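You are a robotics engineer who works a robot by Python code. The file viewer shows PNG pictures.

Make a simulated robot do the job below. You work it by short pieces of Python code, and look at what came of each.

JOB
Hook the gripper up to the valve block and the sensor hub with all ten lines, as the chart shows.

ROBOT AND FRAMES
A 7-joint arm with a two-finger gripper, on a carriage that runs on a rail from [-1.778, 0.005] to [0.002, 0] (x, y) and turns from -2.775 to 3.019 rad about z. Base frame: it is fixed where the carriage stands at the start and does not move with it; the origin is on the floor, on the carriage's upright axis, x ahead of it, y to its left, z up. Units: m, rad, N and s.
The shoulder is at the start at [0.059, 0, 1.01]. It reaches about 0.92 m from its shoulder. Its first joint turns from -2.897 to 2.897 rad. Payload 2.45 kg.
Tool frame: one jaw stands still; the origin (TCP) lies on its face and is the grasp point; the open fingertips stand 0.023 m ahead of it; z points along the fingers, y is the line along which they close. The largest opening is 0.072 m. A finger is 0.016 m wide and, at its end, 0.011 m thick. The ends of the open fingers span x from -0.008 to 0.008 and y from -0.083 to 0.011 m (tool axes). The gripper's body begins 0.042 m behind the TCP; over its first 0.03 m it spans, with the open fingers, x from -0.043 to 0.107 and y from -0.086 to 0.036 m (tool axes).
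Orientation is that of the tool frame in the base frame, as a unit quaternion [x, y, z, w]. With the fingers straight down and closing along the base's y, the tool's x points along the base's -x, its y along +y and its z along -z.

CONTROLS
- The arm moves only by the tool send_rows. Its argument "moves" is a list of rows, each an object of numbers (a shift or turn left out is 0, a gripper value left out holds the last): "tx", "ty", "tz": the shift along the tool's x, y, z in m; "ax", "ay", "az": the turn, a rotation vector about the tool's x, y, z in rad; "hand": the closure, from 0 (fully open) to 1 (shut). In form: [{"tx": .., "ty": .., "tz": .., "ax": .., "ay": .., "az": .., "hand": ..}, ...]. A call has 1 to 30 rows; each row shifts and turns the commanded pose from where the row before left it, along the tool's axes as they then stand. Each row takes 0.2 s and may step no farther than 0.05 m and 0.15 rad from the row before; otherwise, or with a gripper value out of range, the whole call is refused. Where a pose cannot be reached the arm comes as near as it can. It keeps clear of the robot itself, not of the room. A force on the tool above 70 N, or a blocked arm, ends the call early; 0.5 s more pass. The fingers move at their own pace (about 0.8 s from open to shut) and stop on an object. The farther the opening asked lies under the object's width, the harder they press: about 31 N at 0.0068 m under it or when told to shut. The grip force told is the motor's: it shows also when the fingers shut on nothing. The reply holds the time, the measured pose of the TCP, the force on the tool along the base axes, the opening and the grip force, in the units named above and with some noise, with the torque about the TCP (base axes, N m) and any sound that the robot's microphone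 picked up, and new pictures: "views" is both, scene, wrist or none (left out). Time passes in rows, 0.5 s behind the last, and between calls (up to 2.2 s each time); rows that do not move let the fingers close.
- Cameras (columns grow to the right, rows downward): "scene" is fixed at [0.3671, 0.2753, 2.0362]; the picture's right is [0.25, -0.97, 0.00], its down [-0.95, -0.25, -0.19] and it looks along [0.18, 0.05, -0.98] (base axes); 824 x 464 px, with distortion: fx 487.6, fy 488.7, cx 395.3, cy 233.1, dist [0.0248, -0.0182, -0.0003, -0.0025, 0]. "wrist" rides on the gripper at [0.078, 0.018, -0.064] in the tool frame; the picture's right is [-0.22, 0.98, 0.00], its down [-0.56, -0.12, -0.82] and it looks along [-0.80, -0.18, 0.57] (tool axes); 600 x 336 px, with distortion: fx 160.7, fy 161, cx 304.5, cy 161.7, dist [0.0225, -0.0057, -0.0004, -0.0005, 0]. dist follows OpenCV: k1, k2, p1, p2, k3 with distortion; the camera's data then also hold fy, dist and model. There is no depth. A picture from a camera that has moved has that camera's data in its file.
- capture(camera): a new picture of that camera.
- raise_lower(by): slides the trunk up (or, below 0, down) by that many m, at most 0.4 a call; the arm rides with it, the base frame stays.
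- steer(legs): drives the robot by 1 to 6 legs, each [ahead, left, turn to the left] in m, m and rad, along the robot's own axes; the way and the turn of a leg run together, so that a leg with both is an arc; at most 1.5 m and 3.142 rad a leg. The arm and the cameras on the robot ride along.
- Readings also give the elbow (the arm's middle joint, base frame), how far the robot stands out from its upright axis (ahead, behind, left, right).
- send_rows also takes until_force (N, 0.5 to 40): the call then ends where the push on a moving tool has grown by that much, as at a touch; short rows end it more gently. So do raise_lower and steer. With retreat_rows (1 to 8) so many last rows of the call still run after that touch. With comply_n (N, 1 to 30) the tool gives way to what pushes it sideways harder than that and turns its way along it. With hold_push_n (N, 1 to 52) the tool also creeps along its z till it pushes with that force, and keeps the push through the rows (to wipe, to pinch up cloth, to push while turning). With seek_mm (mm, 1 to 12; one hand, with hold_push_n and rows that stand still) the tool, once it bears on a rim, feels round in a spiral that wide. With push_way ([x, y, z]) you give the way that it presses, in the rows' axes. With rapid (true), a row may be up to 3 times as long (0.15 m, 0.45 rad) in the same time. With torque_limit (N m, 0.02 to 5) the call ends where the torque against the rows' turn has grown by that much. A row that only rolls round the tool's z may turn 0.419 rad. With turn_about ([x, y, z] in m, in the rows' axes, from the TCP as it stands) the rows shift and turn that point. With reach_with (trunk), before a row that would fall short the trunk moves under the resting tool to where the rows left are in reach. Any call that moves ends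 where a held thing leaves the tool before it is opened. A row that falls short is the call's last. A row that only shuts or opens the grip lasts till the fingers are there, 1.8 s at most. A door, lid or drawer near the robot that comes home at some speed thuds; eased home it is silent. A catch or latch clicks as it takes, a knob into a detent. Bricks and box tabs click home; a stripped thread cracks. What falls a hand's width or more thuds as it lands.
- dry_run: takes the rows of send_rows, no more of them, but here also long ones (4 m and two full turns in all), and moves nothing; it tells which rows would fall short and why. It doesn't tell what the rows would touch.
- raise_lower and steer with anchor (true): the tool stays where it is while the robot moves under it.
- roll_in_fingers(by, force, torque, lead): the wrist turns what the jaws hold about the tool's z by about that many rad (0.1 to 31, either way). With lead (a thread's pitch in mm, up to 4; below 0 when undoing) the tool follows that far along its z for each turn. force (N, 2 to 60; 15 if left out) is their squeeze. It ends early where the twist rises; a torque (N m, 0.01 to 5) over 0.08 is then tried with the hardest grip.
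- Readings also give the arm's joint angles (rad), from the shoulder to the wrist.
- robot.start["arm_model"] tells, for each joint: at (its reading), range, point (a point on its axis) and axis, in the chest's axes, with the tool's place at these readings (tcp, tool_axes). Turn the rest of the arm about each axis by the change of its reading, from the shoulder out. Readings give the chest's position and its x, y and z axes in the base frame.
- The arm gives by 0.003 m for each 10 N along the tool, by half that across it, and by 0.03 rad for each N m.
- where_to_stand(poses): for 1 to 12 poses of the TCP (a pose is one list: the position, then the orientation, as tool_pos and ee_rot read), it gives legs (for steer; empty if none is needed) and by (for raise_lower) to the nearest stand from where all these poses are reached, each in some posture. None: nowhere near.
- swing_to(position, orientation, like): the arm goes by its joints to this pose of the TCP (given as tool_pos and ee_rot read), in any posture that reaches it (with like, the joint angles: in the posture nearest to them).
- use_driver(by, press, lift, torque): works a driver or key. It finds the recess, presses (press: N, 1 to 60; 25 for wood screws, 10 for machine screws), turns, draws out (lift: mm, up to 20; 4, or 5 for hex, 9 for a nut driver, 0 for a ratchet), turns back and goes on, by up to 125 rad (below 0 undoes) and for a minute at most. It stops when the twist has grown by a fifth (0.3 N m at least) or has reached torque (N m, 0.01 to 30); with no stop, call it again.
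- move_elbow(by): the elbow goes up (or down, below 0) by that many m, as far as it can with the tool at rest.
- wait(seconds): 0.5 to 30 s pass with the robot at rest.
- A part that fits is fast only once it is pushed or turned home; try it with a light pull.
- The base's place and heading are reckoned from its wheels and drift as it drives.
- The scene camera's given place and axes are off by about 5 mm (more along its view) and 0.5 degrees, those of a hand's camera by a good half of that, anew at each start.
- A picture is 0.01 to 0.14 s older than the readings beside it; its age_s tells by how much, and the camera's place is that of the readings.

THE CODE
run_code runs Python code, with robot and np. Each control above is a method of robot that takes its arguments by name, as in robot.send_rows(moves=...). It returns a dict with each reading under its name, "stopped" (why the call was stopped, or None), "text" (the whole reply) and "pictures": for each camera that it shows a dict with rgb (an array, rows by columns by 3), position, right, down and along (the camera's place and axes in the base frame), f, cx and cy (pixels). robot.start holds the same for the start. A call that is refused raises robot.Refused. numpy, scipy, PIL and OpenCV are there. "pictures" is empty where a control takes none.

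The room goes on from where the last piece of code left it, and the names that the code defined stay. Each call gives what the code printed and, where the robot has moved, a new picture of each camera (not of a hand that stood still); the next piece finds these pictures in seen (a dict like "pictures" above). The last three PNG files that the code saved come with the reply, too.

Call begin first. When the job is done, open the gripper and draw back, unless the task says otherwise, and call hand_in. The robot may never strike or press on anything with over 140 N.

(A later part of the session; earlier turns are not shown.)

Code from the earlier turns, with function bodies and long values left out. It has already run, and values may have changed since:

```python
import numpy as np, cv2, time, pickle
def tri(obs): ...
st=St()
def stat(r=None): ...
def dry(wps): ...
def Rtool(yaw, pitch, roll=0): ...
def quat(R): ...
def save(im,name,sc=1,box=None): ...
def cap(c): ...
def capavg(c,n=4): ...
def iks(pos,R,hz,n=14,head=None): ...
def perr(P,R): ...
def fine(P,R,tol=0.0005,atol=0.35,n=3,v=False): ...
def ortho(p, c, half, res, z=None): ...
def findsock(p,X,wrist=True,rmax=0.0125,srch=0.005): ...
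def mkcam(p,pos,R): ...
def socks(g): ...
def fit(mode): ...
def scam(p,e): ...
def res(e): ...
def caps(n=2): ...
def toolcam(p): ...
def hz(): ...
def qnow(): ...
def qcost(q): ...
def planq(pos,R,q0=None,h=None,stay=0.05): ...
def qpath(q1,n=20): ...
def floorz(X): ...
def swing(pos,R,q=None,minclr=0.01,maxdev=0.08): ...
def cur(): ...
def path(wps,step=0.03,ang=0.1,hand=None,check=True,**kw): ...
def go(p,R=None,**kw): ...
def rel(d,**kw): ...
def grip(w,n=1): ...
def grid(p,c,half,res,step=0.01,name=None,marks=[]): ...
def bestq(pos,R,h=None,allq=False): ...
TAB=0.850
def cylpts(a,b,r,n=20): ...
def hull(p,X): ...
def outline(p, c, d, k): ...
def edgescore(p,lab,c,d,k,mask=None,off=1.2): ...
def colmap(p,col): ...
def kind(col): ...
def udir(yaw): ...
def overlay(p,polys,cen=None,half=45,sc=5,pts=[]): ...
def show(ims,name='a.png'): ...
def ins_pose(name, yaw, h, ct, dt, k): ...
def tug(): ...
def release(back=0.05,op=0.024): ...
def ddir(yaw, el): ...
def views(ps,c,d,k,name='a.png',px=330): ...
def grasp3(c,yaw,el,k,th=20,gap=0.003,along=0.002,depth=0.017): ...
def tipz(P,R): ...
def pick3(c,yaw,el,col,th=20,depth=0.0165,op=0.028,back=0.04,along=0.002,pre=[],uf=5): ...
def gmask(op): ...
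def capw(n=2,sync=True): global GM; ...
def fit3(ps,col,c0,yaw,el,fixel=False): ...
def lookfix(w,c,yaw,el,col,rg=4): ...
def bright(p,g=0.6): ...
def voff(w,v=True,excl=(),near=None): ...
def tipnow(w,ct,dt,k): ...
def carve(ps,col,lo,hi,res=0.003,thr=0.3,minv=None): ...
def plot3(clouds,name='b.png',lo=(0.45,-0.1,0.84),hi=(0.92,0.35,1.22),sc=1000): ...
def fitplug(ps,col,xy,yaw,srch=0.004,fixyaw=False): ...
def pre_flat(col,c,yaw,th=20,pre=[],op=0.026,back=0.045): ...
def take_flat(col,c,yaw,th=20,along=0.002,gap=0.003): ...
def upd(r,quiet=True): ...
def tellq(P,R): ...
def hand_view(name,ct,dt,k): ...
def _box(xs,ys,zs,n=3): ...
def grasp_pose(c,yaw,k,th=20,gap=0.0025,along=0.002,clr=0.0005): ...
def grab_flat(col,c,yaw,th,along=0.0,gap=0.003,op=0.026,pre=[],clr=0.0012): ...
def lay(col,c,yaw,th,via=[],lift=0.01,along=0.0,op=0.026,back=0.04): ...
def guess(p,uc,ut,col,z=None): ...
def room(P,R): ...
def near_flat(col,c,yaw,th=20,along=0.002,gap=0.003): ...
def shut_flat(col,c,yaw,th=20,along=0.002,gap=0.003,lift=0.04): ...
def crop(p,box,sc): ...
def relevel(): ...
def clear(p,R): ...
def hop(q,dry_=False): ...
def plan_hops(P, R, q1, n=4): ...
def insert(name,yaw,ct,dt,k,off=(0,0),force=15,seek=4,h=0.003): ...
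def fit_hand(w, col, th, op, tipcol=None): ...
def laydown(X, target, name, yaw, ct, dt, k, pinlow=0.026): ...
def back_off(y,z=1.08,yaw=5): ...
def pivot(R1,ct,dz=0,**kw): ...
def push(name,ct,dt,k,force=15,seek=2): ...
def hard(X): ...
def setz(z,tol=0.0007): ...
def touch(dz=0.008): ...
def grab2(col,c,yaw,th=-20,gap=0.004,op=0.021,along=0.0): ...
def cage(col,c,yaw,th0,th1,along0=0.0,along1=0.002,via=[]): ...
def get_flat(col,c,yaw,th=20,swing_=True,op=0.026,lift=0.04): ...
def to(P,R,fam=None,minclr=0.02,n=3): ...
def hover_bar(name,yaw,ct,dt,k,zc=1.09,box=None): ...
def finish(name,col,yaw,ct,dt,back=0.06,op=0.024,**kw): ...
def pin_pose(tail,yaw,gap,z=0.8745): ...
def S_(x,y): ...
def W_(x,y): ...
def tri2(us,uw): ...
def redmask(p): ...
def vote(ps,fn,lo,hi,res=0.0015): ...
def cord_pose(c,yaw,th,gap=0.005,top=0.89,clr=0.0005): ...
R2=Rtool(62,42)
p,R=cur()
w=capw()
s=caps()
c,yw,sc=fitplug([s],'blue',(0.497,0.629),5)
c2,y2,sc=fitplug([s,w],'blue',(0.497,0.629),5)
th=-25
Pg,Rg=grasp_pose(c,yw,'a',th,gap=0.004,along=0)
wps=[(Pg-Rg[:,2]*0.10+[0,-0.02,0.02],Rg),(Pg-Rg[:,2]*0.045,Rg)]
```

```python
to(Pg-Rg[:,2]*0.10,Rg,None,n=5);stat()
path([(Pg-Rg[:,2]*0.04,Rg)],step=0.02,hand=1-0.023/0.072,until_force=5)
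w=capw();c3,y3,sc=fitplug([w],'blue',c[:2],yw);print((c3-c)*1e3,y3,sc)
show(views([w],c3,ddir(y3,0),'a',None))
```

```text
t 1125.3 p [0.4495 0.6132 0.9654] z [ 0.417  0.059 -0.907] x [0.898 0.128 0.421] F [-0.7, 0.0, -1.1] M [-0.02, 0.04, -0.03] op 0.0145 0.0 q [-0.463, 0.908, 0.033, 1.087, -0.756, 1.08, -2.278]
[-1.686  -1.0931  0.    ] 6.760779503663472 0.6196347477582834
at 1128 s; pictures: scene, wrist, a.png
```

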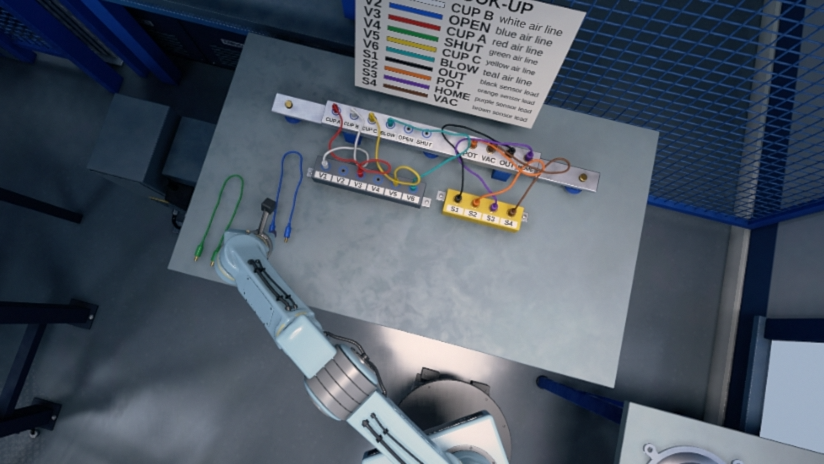

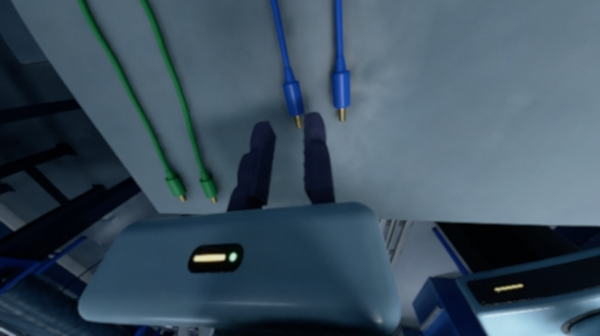

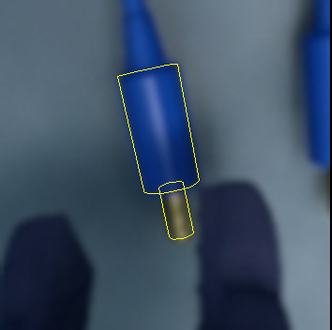

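```python
c=c3;yw=y3
ims=grab2('blue',c,yw,th=-25,gap=0.004,op=0.022)
cl=np.array([0.405,0.555,0.8566]);yl=22
Pv,Rv=grasp_pose((0.44,0.605,0),14,'a',-25,gap=0,along=0)
lay('blue',cl,yl,-25,via=[(Pv+[0,0,0.012],Rv)],op=0.024,back=0.06)
stat();w=capw();s=caps()
c2,y2,sc=fitplug([w],'blue',cl[:2],yl);print(c2,y2,sc)
show(ims+views([w],c2,ddir(y2,0),'a',None))
```

```text
STOP: stopped in row 8: the force on the tool changed by as much as was asked; th
  touch at 0.8744 tips 0.8502 True
  op 0.0123
  STOP: stopped in row 2: the force on the tool changed by as much as was asked; th
t 1140.1 p [0.3791 0.5314 0.9406] z [ 0.391  0.157 -0.907] x [0.841 0.339 0.421] F [-0.2, 0.0, 0.5] M [0.02, 0.0, 0.02] op 0.0236 0.0 q [-0.449, 0.66, 0.068, 1.693, -0.805, 0.62, -2.094]
[0.4076 0.5596 0.8566] 24.402877307595883 0.5591022707521915
at 1140 s; pictures: scene, wrist, a.png
```

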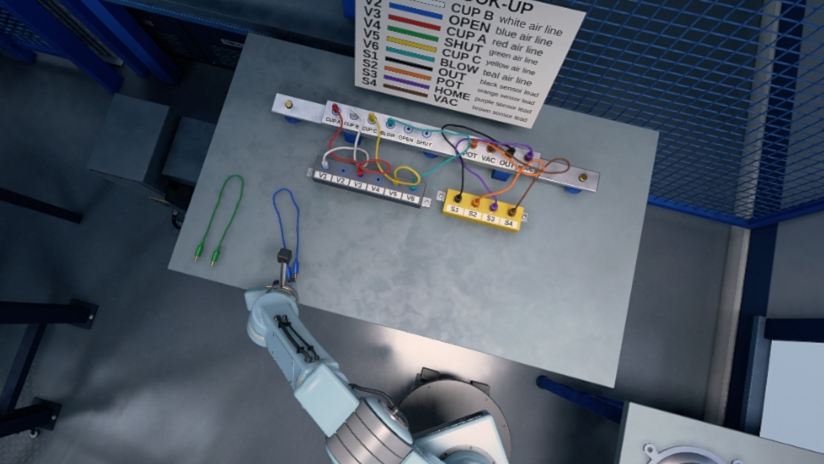

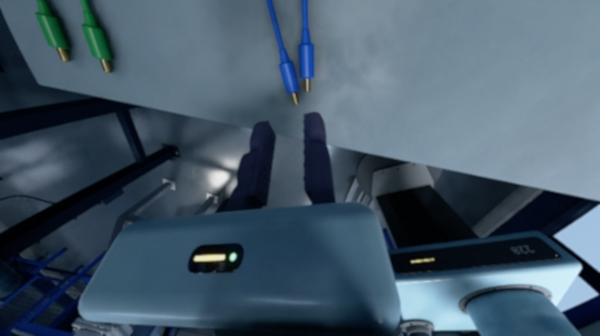

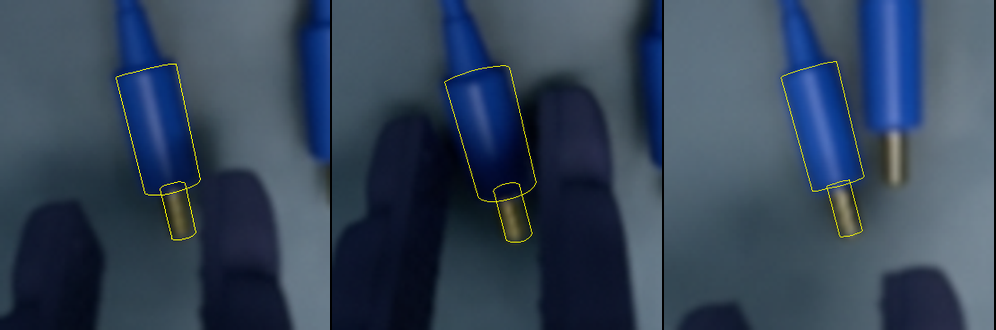

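```python
cB,yB,sc=fitplug([w],'blue',(0.424,0.548),14);print(cB,yB,sc)
show([grid(w,(0.47,0.57,0.853),0.10,0.0003,0.01,marks=[c2,cB]),grid(s,(0.50,0.58,0.853),0.13,0.0004,0.02)])
```

```text
[0.4233 0.5461 0.8566] 11.996758294337099 0.5932578254491091
at 1140 s; pictures: a.png
```

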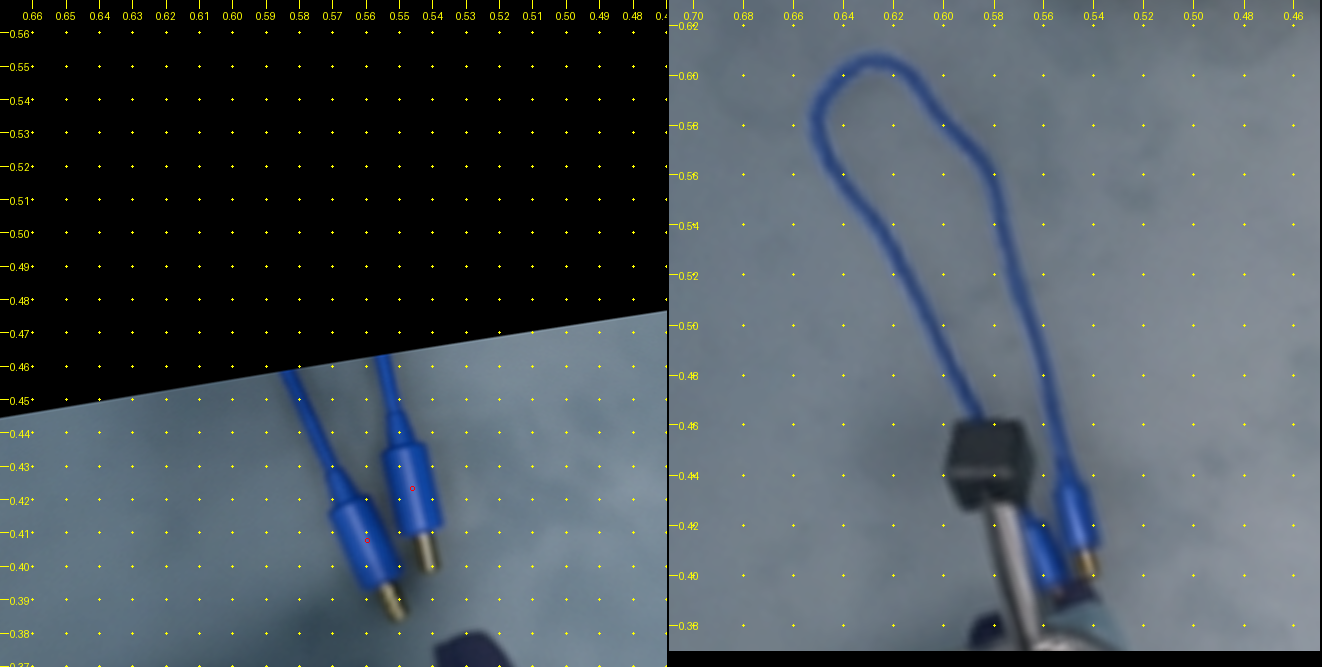

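```python
c=c2;yw=y2
Pa,Ra=grasp_pose(c+udir(yw)*0.052,yw,'a',3,gap=-0.0005,along=0,clr=0.0015)
Pg,Rg=grasp_pose(c,yw,'a',20,gap=0.003,clr=0.0015)
print(Pa,bestq(Pa,Ra),Pg,bestq(Pg,Rg))
to(Pa+[0,0,0.08],Ra,'neg',n=5);stat()
path([(Pa+[0,0,0.02],Ra)],step=0.015,hand=1-0.04/0.072,until_force=4);w=capw()
show([crop(w,(200,40,400,200),3.5)])
```

```text
[0.4584 0.5759 0.8749] (0.147614035753746, array([-0.4496,  1.1079, -0.264 ,  0.9169, -2.4589, -1.4116,  0.7629])) [0.4198 0.5546 0.8758] (0.0005868914566426145, array([-0.3361,  1.1297, -0.0011,  0.8725, -2.4409, -1.7482,  0.9777]))
t 1147.6 p [0.4575 0.5762 0.9556] z [-0.053 -0.02  -0.998] x [ 0.909  0.412 -0.056] F [0.0, 1.1, -0.1] M [-0.02, 0.0, -0.02] op 0.0236 0.0 q [-0.443, 1.033, -0.274, 0.829, -2.391, -1.618, 0.862]
at 1151 s; pictures: scene, wrist, a.png
```

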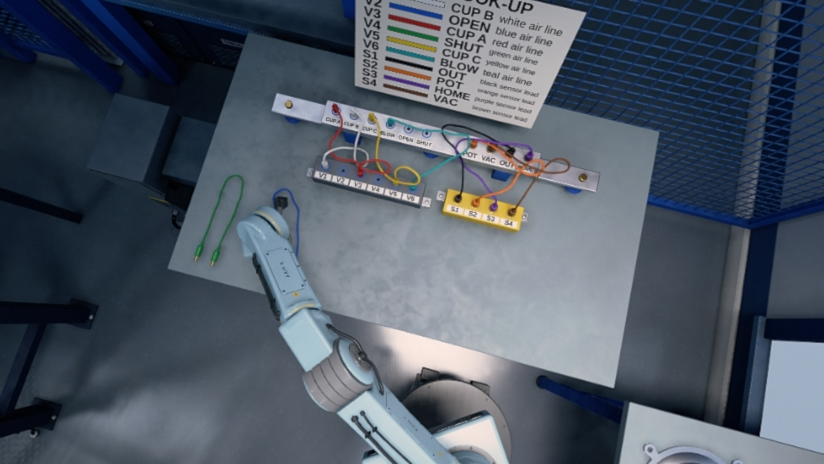

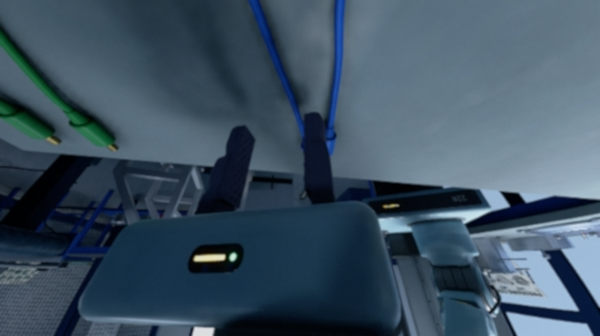

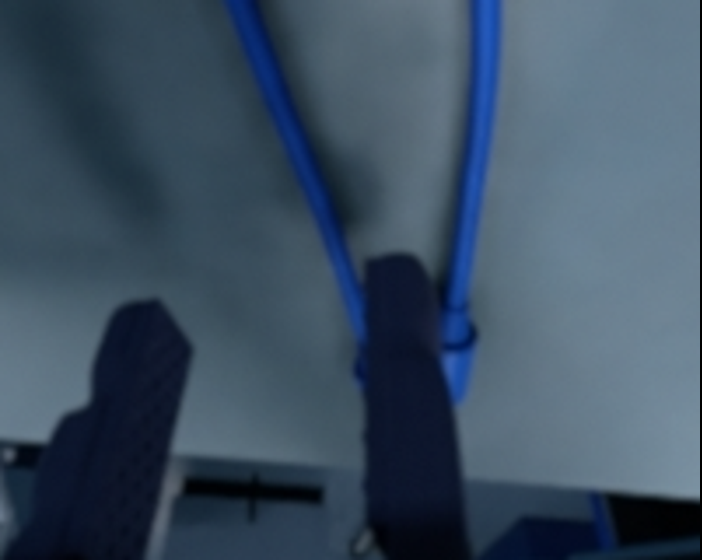

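```python
path([(Pa,Ra)],step=0.005,until_force=3);w1=capw();stat()
assert not st.last.get('stopped')
yv=Ra[:,1]
path([(Pa+yv*0.02,Ra),(Pg+yv*0.018,Rg)],step=0.005,ang=0.04,until_force=4);w2=capw();stat()
c3,y3,sc=fitplug([w2],'blue',c[:2],yw);print((c3-c)*1e3,y3-yw,sc)
show([crop(w1,(220,60,400,200),3),crop(w2,(220,60,400,200),3)]+views([bright(w2)],c3,ddir(y3,0),'a',None))
```

```text
t 1151.9 p [0.4599 0.576  0.8748] z [-0.047 -0.027 -0.999] x [ 0.91   0.412 -0.054] F [0.5, 0.7, 0.3] M [0.02, 0.01, 0.01] op 0.0405 0.0 q [-0.452, 1.117, -0.276, 0.908, -2.447, -1.417, 0.763]
t 1155.0 p [0.4259 0.537  0.8765] z [-0.309 -0.137 -0.941] x [ 0.858  0.387 -0.338] F [-0.2, 1.1, -0.2] M [0.01, 0.03, 0.04] op 0.0405 0.1 q [-0.387, 1.107, -0.187, 0.942, -2.306, -1.717, 0.857]
[-10.166  -2.176   0.   ] 1.0854320523008099 0.46093046963214873
at 1155 s; pictures: scene, wrist, a.png
```

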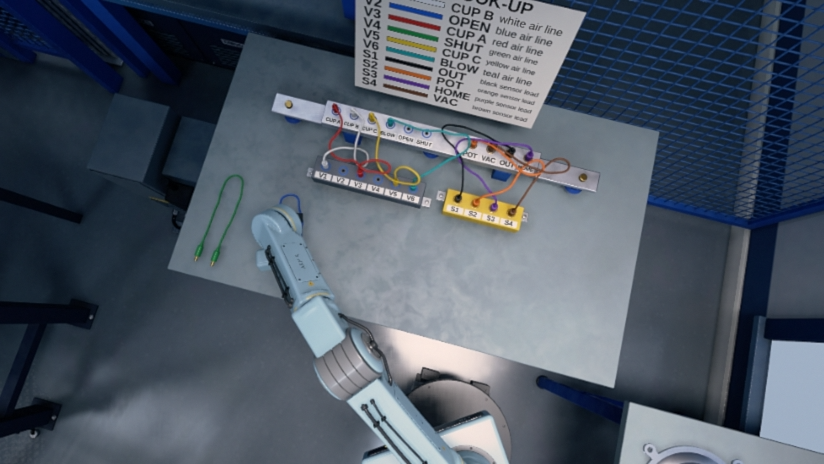

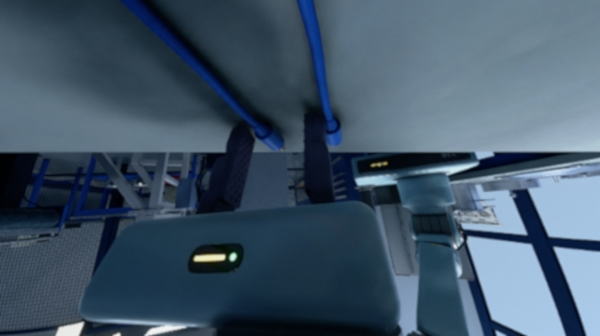

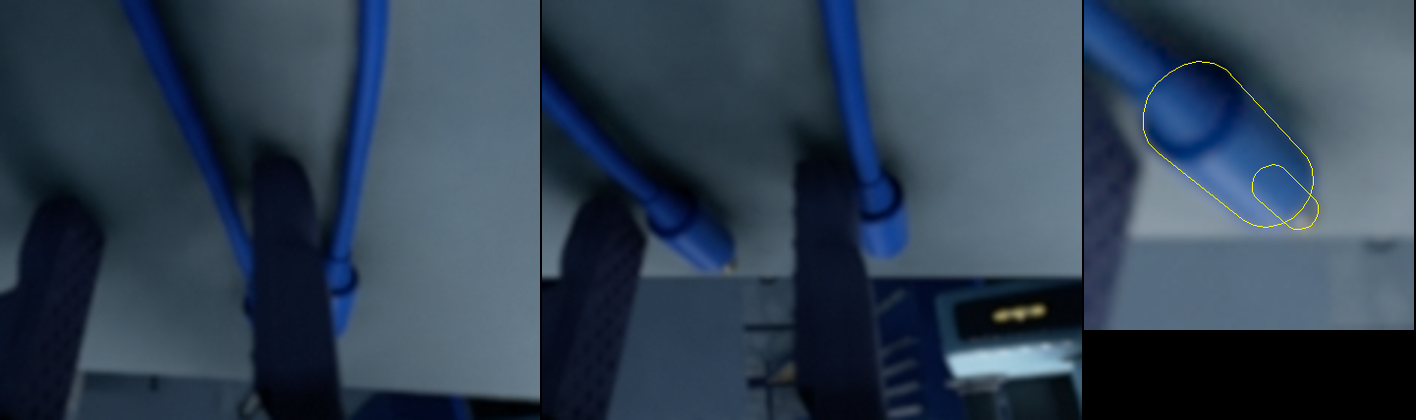

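```python
c=c3;yw=y3
Pg,Rg=grasp_pose(c,yw,'a',20,gap=0.003,clr=0.0015)
p,R=cur();lat=(Pg-p)@R[:,1]
path([(p+R[:,1]*(lat+0.002),R),(Pg,Rg)],step=0.004,until_force=4,hand=1-0.03/0.072);w=capw();stat()
c3,y3,sc=fitplug([w],'blue',c[:2],yw,srch=0.004);print((c3-c)*1e3,y3-yw,sc)
show([crop(w,(220,60,400,200),3)]+views([bright(w)],c3,ddir(y3,0),'a',None))
```

```text
t 1156.9 p [0.4103 0.5524 0.8751] z [-0.31  -0.147 -0.939] x [ 0.847  0.406 -0.343] F [-0.5, 1.2, 0.3] M [0.03, 0.0, 0.03] op 0.0298 0.0 q [-0.419, 1.115, -0.183, 0.93, -2.299, -1.726, 0.873]
[-3.3271 -3.8682  0.    ] -2.8017896515811778 0.42639866287474726
at 1157 s; pictures: scene, wrist, a.png
```

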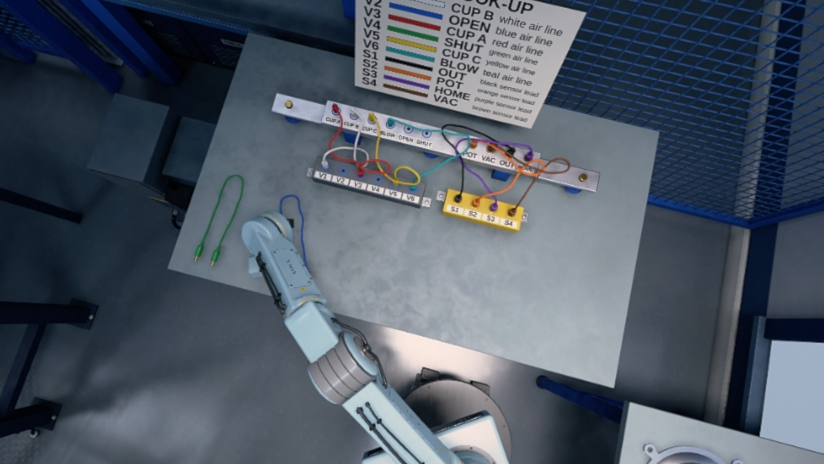

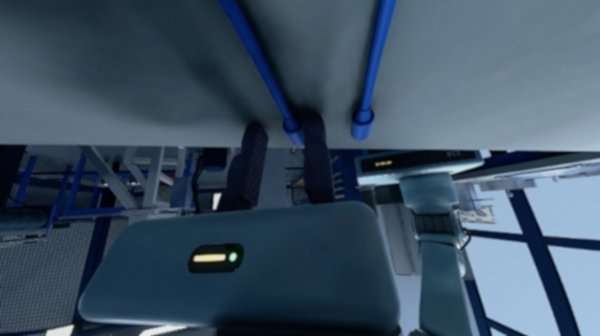

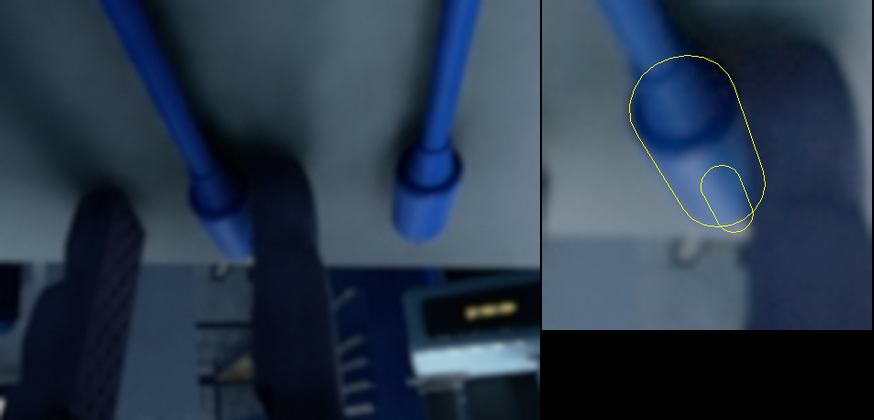

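```python
d=c3-c;yv=cur()[1][:,1]
cc=c+yv*(d@yv)+udir(yw)*(d@udir(yw))*0.7
ct,dt,im=shut_flat('blue',cc,yw-1,20);stat()
w=capw();cth,_=fit_hand(w,'blue',20,st.last['opening']);print(cth,ct)
show(im)
```

```text
STOP: stopped in row 5: the force on the tool changed by as much as was asked; th
  touch dz 0.9
  op 0.0124 0.0124 ct [-0.0019 -0.0062  0.0196]
t 1161.7 p [0.4063 0.5527 0.9144] z [-0.311 -0.146 -0.939] x [ 0.856  0.387 -0.344] F [-0.2, 0.3, -0.3] M [-0.04, 0.02, 0.02] op 0.0124 31.0 q [-0.422, 1.059, -0.188, 0.923, -2.264, -1.81, 0.944]
  in hand: along 4.0 0.35
[-0.0038 -0.0062  0.0208] [-0.0019 -0.0062  0.0196]
at 1162 s; pictures: scene, wrist, a.png
```

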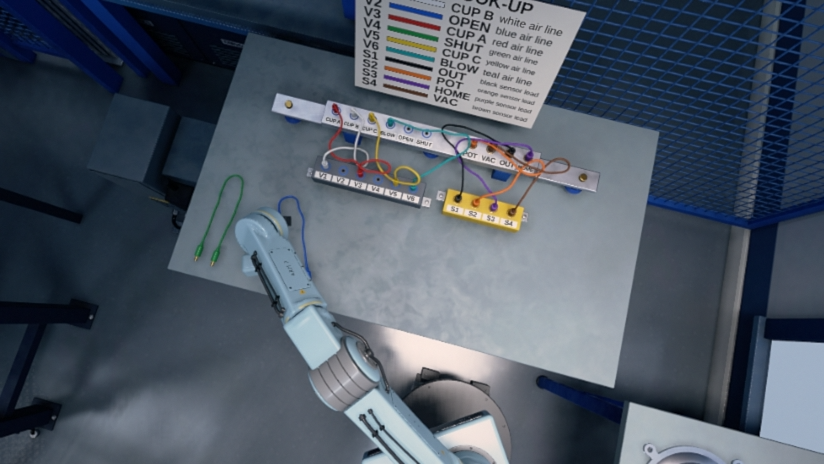

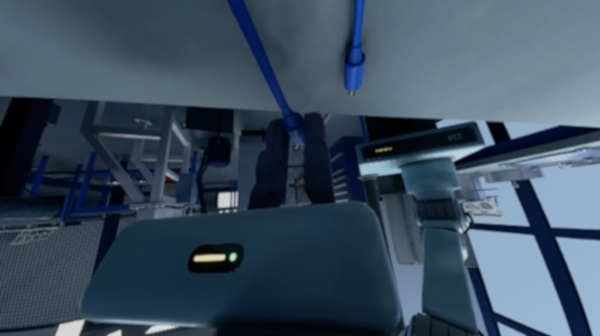

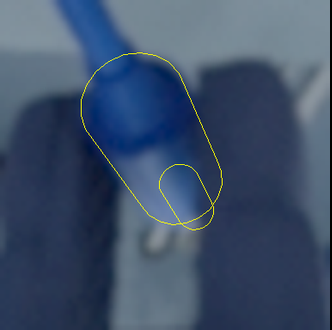

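```python
ct=(ct+cth)/2
p,R=cur()
path([(p+[0.0,-0.01,0.05],R),((0.41,0.50,1.03),Rtool(20,98)),((0.42,0.47,1.09),Rtool(12,80))],step=0.015)
to((0.50,0.47,1.13),Rtool(-10,20),'pos',n=6)
upd(robot.wait(seconds=3))
stat();w=capw();s=caps()
show([crop(w,(230,20,500,220),3),crop(s,(270,130,470,290),3.4)])
```

```text
t 1180.2 p [0.4997 0.4697 1.1311] z [ 0.925 -0.162 -0.343] x [ 0.337 -0.062  0.939] F [-1.3, 0.7, -0.2] M [0.0, -0.01, 0.0] op 0.0124 31.7 q [-0.48, 0.569, -0.04, 1.567, -1.778, 1.25, -1.45]
at 1180 s; pictures: scene, wrist, a.png
```

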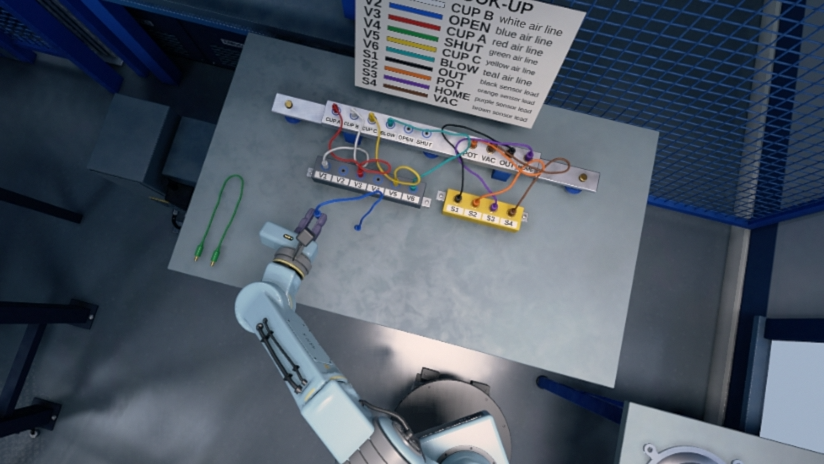

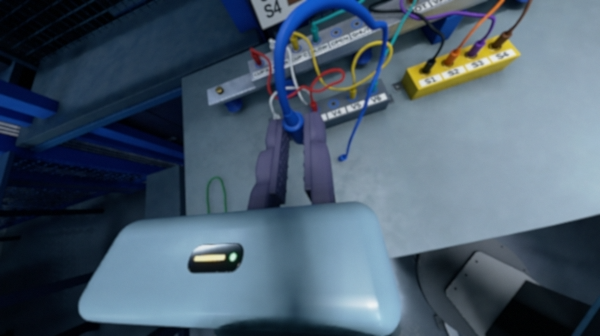

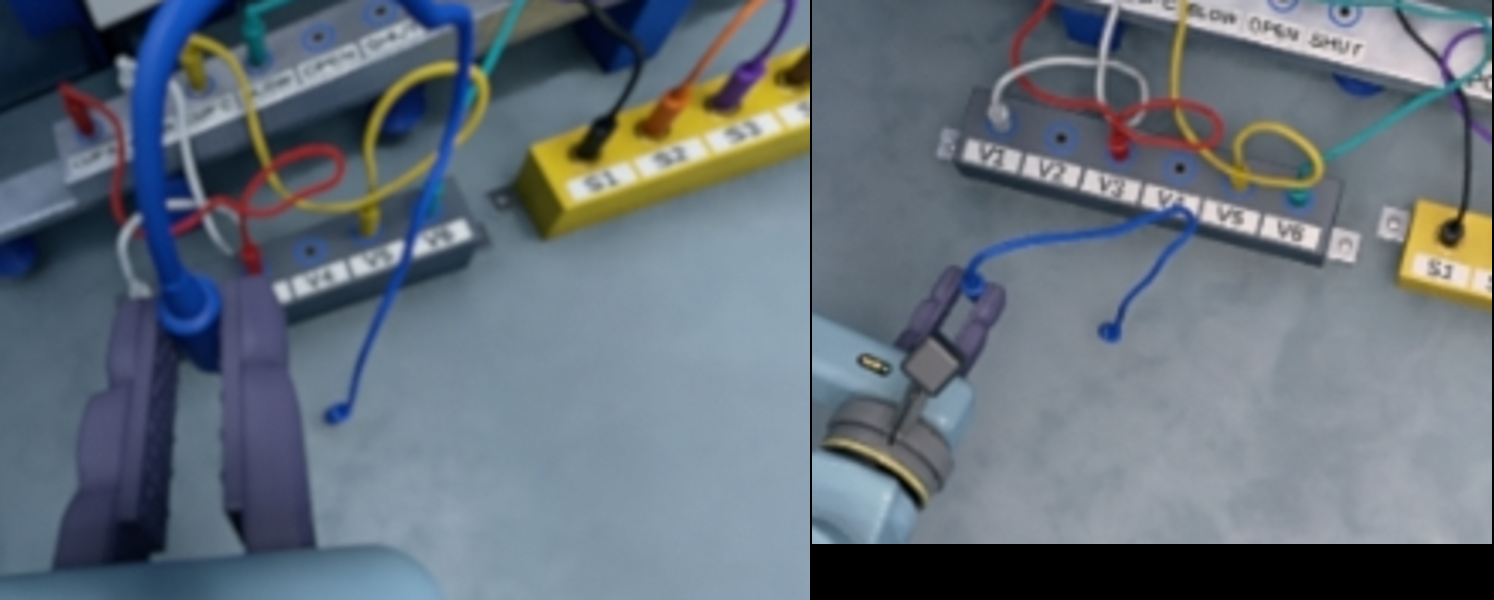

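```python
X,e=tri([(s,(270+(1110-812)/3.4,130+330/3.4)),(w,(230+338/3,20+412/3))]);print(X,e)
L,e=tri([(s,(270+(1187-812)/3.4,130+212/3.4)),(w,(230+462/3,20+15/3))]);print(L,e)
for yaw in (-10,-20,-28):
    P,R=ins_pose('V2',yaw,-0.013,ct,dt,'a');print(yaw,P.round(3),room(P,R),bestq(P,R))
```

```text
[0.5544 0.4247 0.8748] [array([-0. , -0.1]), array([0.1, 0.1])]
[0.5985 0.3737 1.0972] [array([-1. , -1.6]), array([4. , 1.7])]
-10 [0.66  0.492 0.911] {'cam': (0.121, [0.642, 0.492, 1.011]), 'body': (0.049, [0.626, 0.585, 0.899]), 'wrist': (0.044, [0.575, 0.507, 0.894])} (0.004870662721172036, array([-0.2585,  1.1339,  0.0089,  1.1238, -1.9358,  1.0872, -1.2571]))
-20 [0.66  0.495 0.911] {'cam': (0.121, [0.642, 0.498, 1.011]), 'body': (0.035, [0.643, 0.564, 0.925]), 'wrist': (0.044, [0.579, 0.525, 0.894])} (0.005239968753934591, array([-0.2821,  1.2195,  0.0095,  0.9212, -1.8147,  1.2861, -1.4537]))
-28 [0.66  0.498 0.911] {'cam': (0.121, [0.643, 0.503, 1.011]), 'body': (0.022, [0.642, 0.559, 0.912]), 'wrist': (0.044, [0.584, 0.538, 0.894])} (0.005378216390620588, array([-0.2947,  1.3215,  0.0098,  0.6844, -1.7654,  1.4789, -1.6403]))
at 1180 s; pictures: none, as the robot has not moved
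```

```python
yaw=-24
Ph,Rh=ins_pose('V2',yaw,0.012,ct,dt,'a')
p,R=cur()
wps=[(np.array([0.43,0.48,1.14]),Rh)]
w2=[(np.array([0.44,0.48,1.10]),Rh),(np.array([0.47,0.485,1.04]),Rh),(np.array([0.51,0.495,0.96]),Rh),(np.array([0.58,0.50,0.945]),Rh)]
print(dry(wps+w2+[(Ph,Rh),ins_pose('V2',yaw,-0.015,ct,dt,'a')]))
path(wps,step=0.008);upd(robot.wait(seconds=2))
path(w2,step=0.01,until_force=5);upd(robot.wait(seconds=2));stat();w=capw();s=caps()
show([crop(w,(230,10,530,220),2.8),crop(s,(270,130,470,290),3.4)])
```

```text
every row is in reach
t 1199.0 p [0.5797 0.4977 0.9467] z [ 0.857 -0.383 -0.344] x [ 0.316 -0.136  0.939] F [0.2, -0.1, -1.1] M [0.07, 0.01, -0.02] op 0.0124 30.9 q [-0.417, 1.063, -0.066, 1.164, -1.744, 1.395, -1.388]
at 1199 s; pictures: scene, wrist, a.png
```

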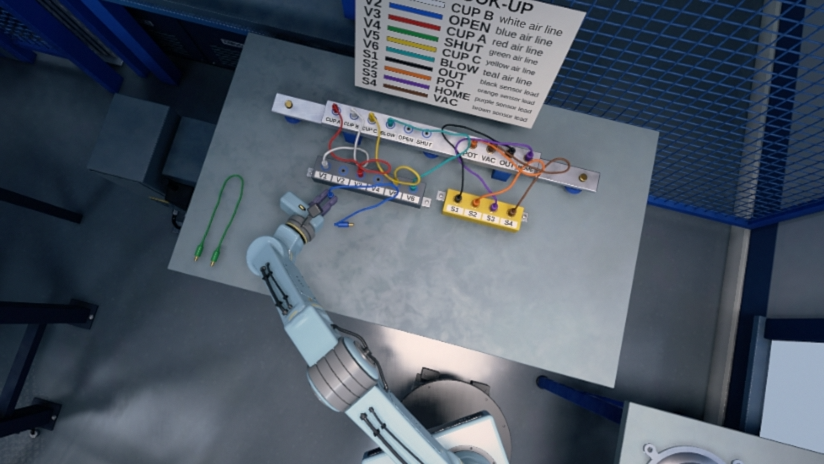

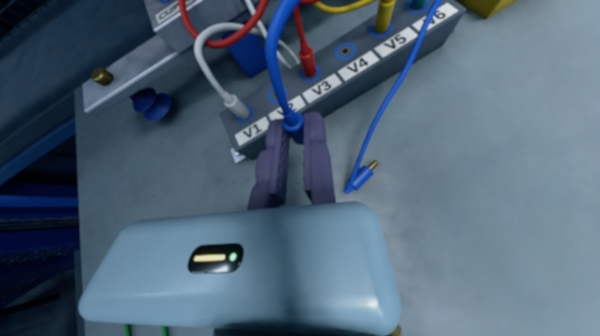

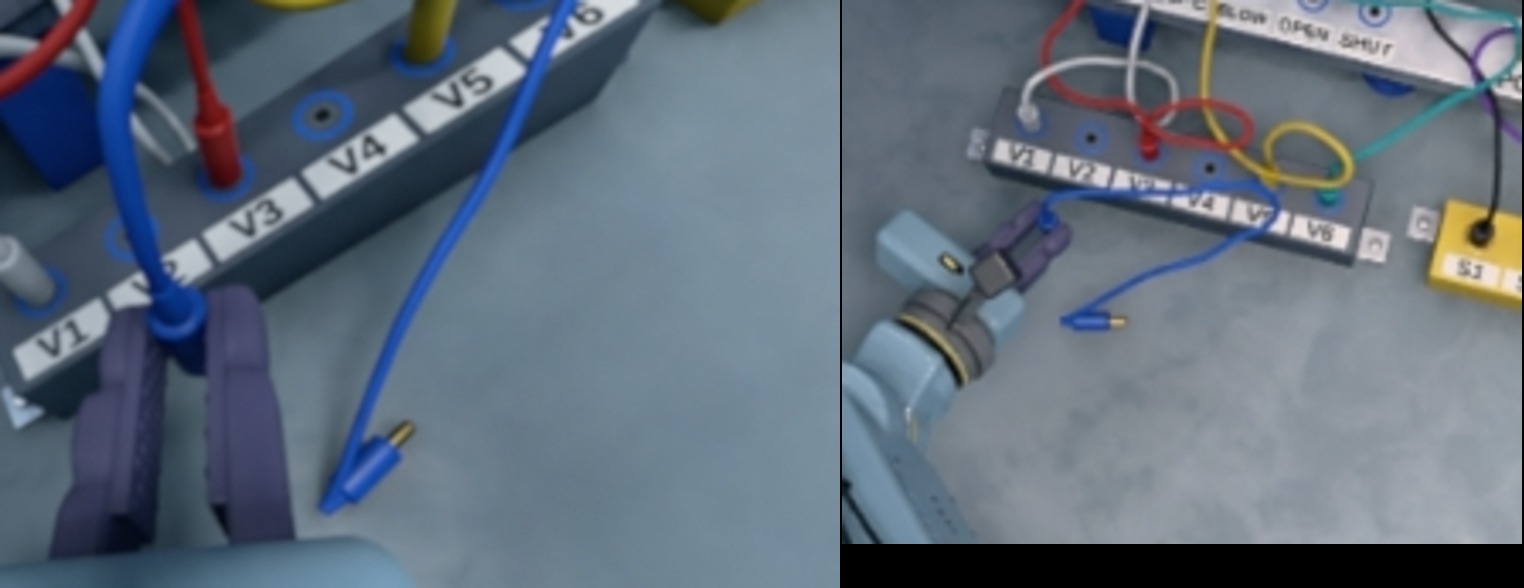

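```python
path([(Ph+[-0.02,0.006,0.004],Rh),(Ph,Rh)],step=0.008,until_force=5);upd(robot.wait(seconds=2));stat();w=capw();s=caps()
show([crop(w,(200,10,500,220),2.8),crop(s,(280,120,470,270),3.6)])
```

```text
t 1204.6 p [0.6604 0.4965 0.9355] z [ 0.86  -0.385 -0.335] x [ 0.305 -0.138  0.942] F [-0.3, 0.1, -0.4] M [-0.01, 0.0, 0.04] op 0.0124 30.5 q [-0.318, 1.23, -0.075, 0.822, -1.691, 1.346, -1.566]
at 1205 s; pictures: scene, wrist, a.png
```

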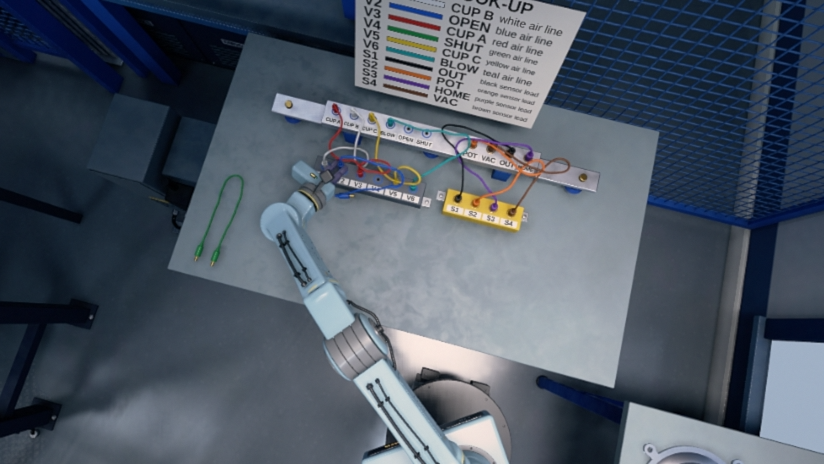

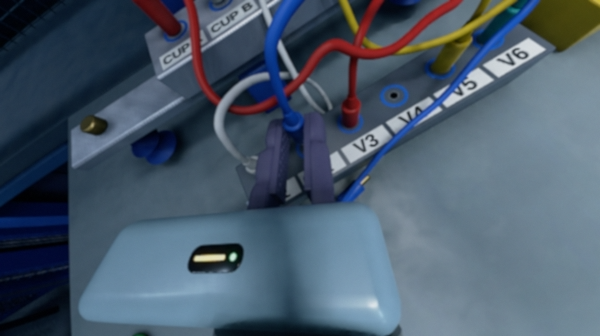

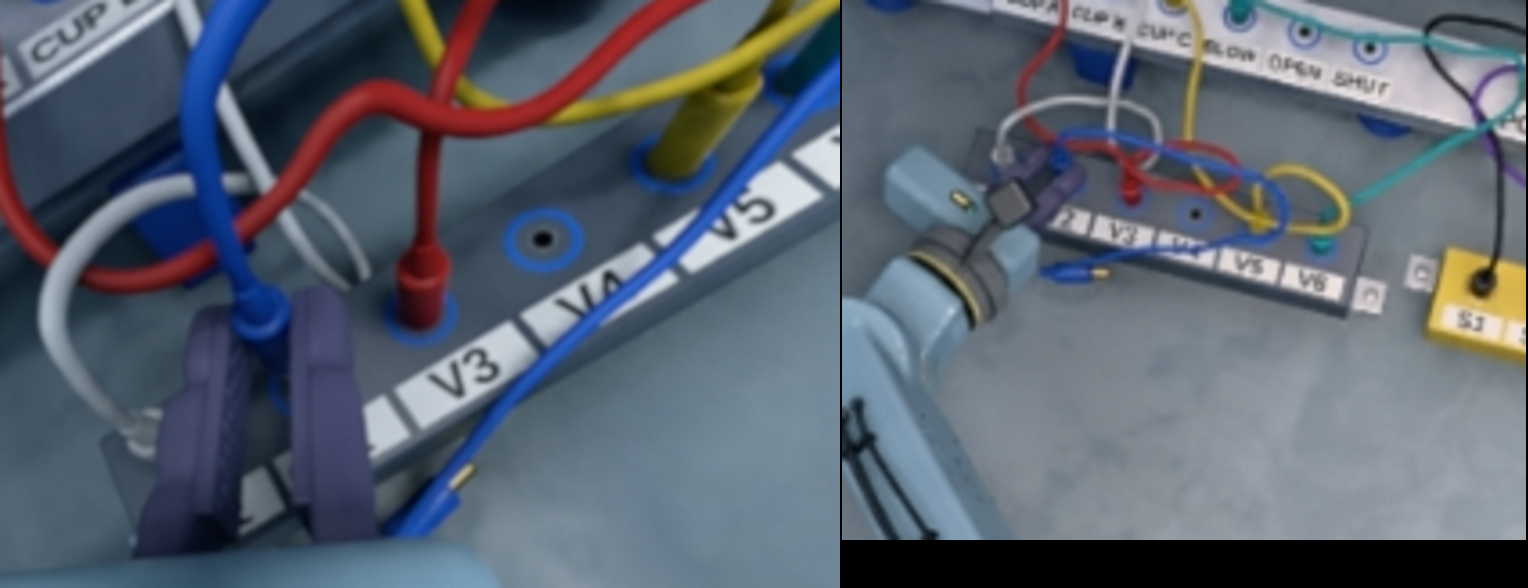

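```python
ok=finish('V2','blue',yaw,ct,dt,back=0.05,op=0.019)
p,R=cur()
if ok: path([(p+[-0.03,0.0,0.04],R),((0.52,0.52,0.99),Rtool(-10,25))],step=0.015,until_force=5)
stat();w=capw();s=caps(3)
show([crop(w,(220,10,480,200),3),grid(s,(0.64,0.44,0.857),0.12,0.0004,0.02)])
```

```text
seen: [('V4', [-0.6, -0.7])]
  err [ 1.7 -0.9 -0.9] F [-0.4, -0.1, 0.5]
  STOP: stopped in row 5: it sank and bears again, or is held from two sides; the c
  >> heard: snap
   ['mean force: [-1.85, -0.46, 6.57]', 'the tool went since the first touch: [-0.0011, 0.0001, -0.0068]']
  pin from [ 2.  -2.5  2.3] to [  0.   -0.4 -12.1] lean 2.7
  STOP: stopped in row 5: the force on the tool changed by as much as was asked; th
  tug: rose 0.1 F [0.3, 0.4, -0.4] held
  DONE V2 blue
t 1214.3 p [0.6137 0.5113 0.9245] z [ 0.875 -0.379 -0.301] x [ 0.268 -0.139  0.953] F [-0.1, 0.6, 0.0] M [0.0, -0.03, 0.0] op 0.0182 0.0 q [-0.414, 1.189, -0.126, 0.977, -1.716, 1.37, -1.419]
t 1219.5 p [0.5203 0.5208 0.9884] z [ 0.892 -0.16  -0.423] x [ 0.416 -0.073  0.906] F [0.2, -0.2, 0.5] M [-0.02, -0.02, -0.03] op 0.0182 0.1 q [-0.463, 0.859, -0.007, 1.429, -1.77, 1.196, -1.3]
at 1220 s; pictures: scene, wrist, a.png
```

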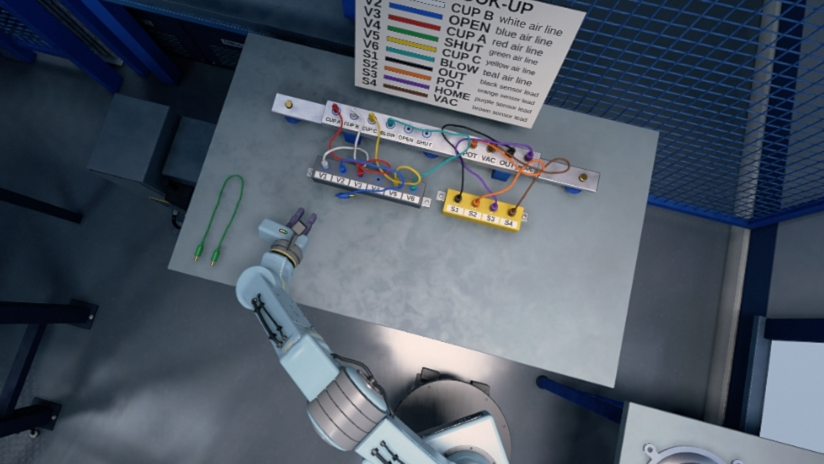

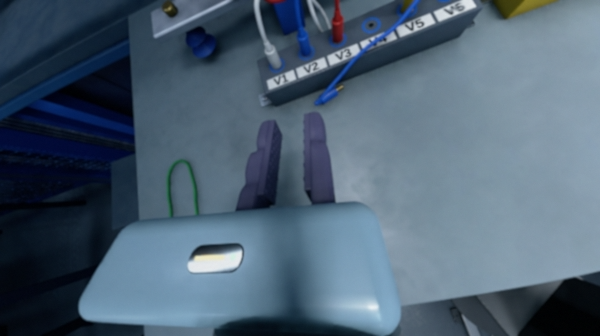

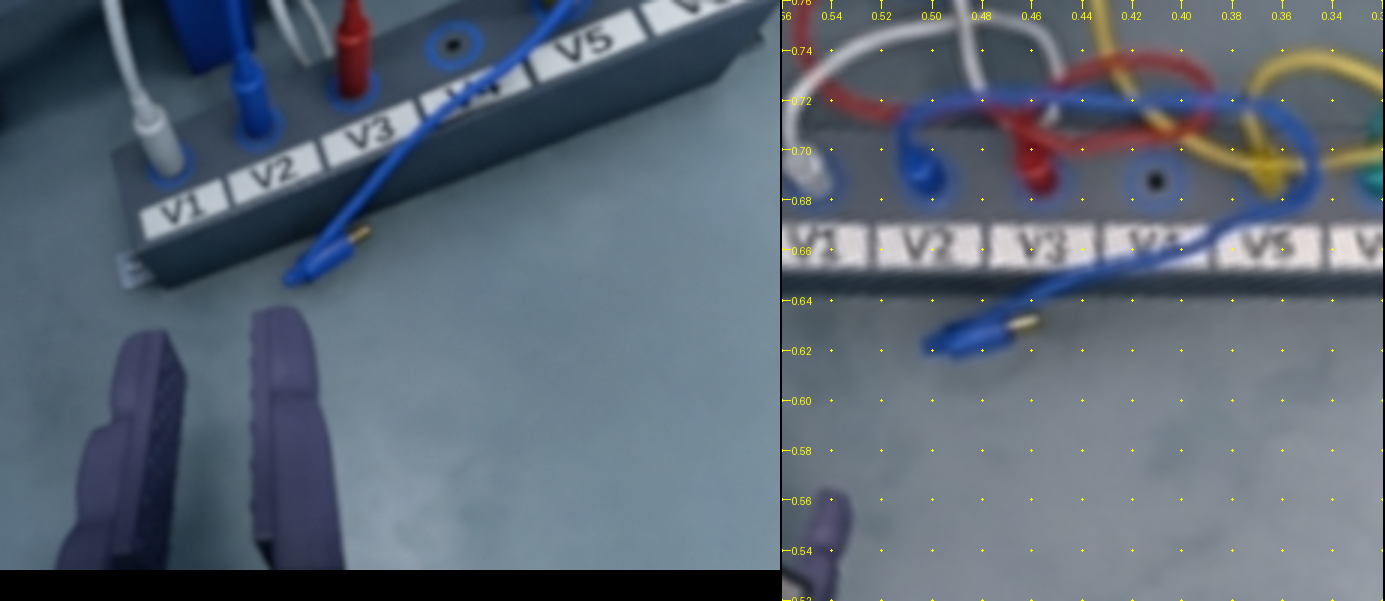

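```python
c,yw,sc=fitplug([s,w],'blue',(0.626,0.481),104);print(c,yw,sc)
R=Rtool(10,40)
P=np.array([0.575,0.445,0.90])
print(bestq(P,R),room(P,R),dry([(P,R)]))
path([(P,R)],step=0.015,hand=1-0.064/0.072,until_force=4);stat();w=capw()
c2,y2,sc=fitplug([w],'blue',c[:2],yw);print(c2,y2,sc)
show([crop(w,(160,20,400,180),3)]+[grid(w,(0.625,0.48,0.8566),0.04,0.00016,0.01)]+views([w],c2,ddir(y2,0),'a',None))
```

```text
[0.6271 0.4822 0.8566] 105.24296256552286 0.4600639119744301
(0.007940210651471456, array([-0.2219,  0.8355, -0.0144,  1.6759, -1.9903,  0.5416, -0.9638])) {'cam': (0.145, [0.595, 0.413, 0.995]), 'body': (0.056, [0.511, 0.521, 0.906]), 'wrist': (0.064, [0.49, 0.43, 0.914])} every row is in reach
t 1225.1 p [0.5746 0.4445 0.9001] z [ 0.756  0.133 -0.641] x [0.631 0.114 0.768] F [-0.2, -0.1, -0.1] M [0.0, -0.02, 0.01] op 0.0647 0.0 q [-0.155, 0.838, 0.084, 1.677, -2.019, 0.611, -1.021]
[0.6261 0.4815 0.8566] 103.80269016688301 0.45782880261540415
at 1225 s; pictures: scene, wrist, a.png
```

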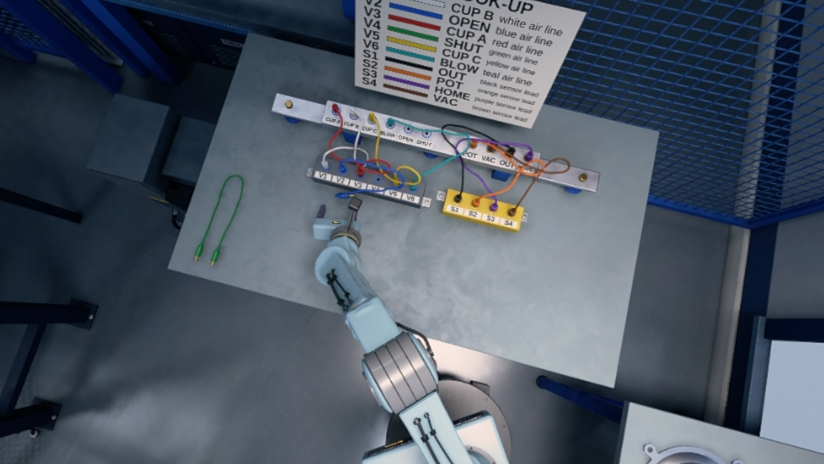

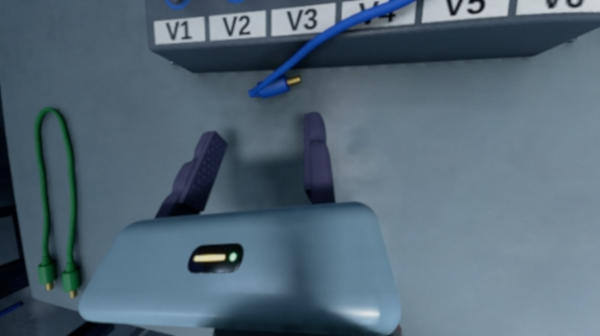

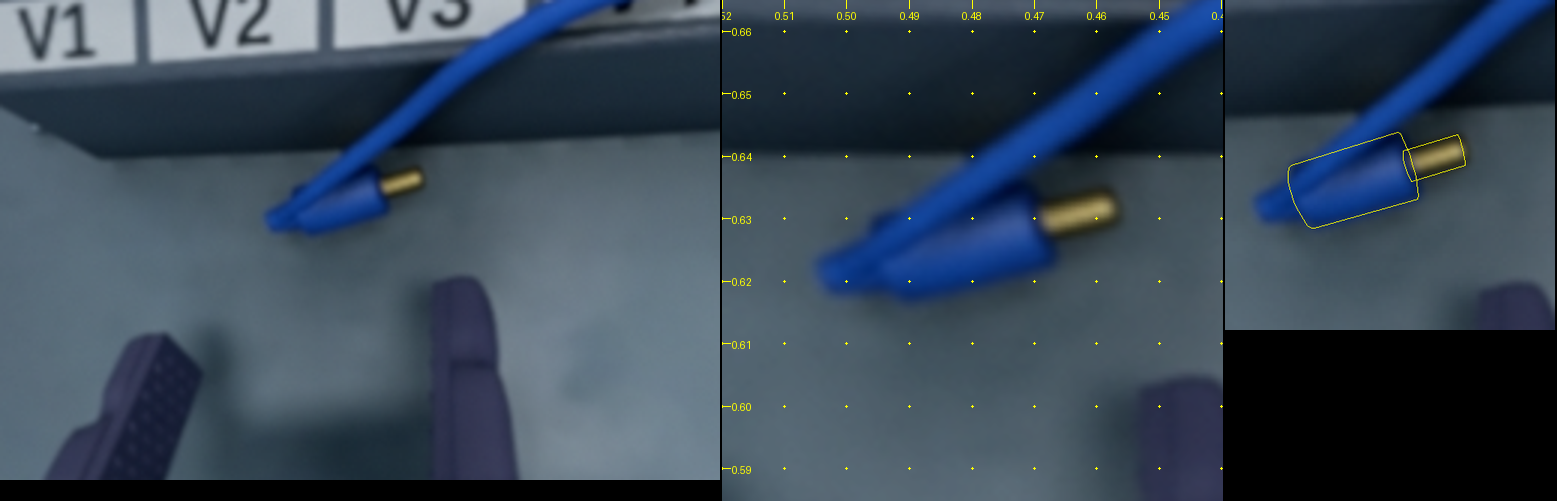

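```python
pit=33;R=Rtool(6,pit);t=np.radians(pit)
tipP=np.array([0.632,0.457,0.8566])
# upper front corner of the fixed jaw's face -> x=0.6385
corner=R@np.array([0.008,0,0.023]);lowc=R@np.array([-0.008,0,0.023])
P=np.array([0.638,tipP[1]-0.004,0])-corner;P[2]=TAB+0.001-lowc[2]
print(P,room(P,R),dry([(P+[-0.03,-0.003,0.006],R),(P,R)]))
path([(P+[-0.03,-0.003,0.006],R)],step=0.01,hand=1-0.060/0.072,until_force=4);capw()
path([(P+[-0.012,-0.001,0.001],R),(P,R)],step=0.003,until_force=3);stat();w=capw()
show([crop(w,(180,60,380,190),4.5)])
```

```text
[0.6145 0.4505 0.8702] {'cam': (0.116, [0.59, 0.417, 0.966]), 'body': (0.02, [0.555, 0.531, 0.87]), 'wrist': (0.023, [0.528, 0.441, 0.873])} every row is in reach
t 1229.3 p [0.6133 0.4492 0.871 ] z [ 0.835  0.082 -0.544] x [0.541 0.06  0.839] F [0.1, 0.5, 0.8] M [0.0, -0.03, 0.0] op 0.0605 0.0 q [-0.178, 0.969, 0.031, 1.555, -2.162, 0.719, -0.895]
at 1229 s; pictures: scene, wrist, a.png
```

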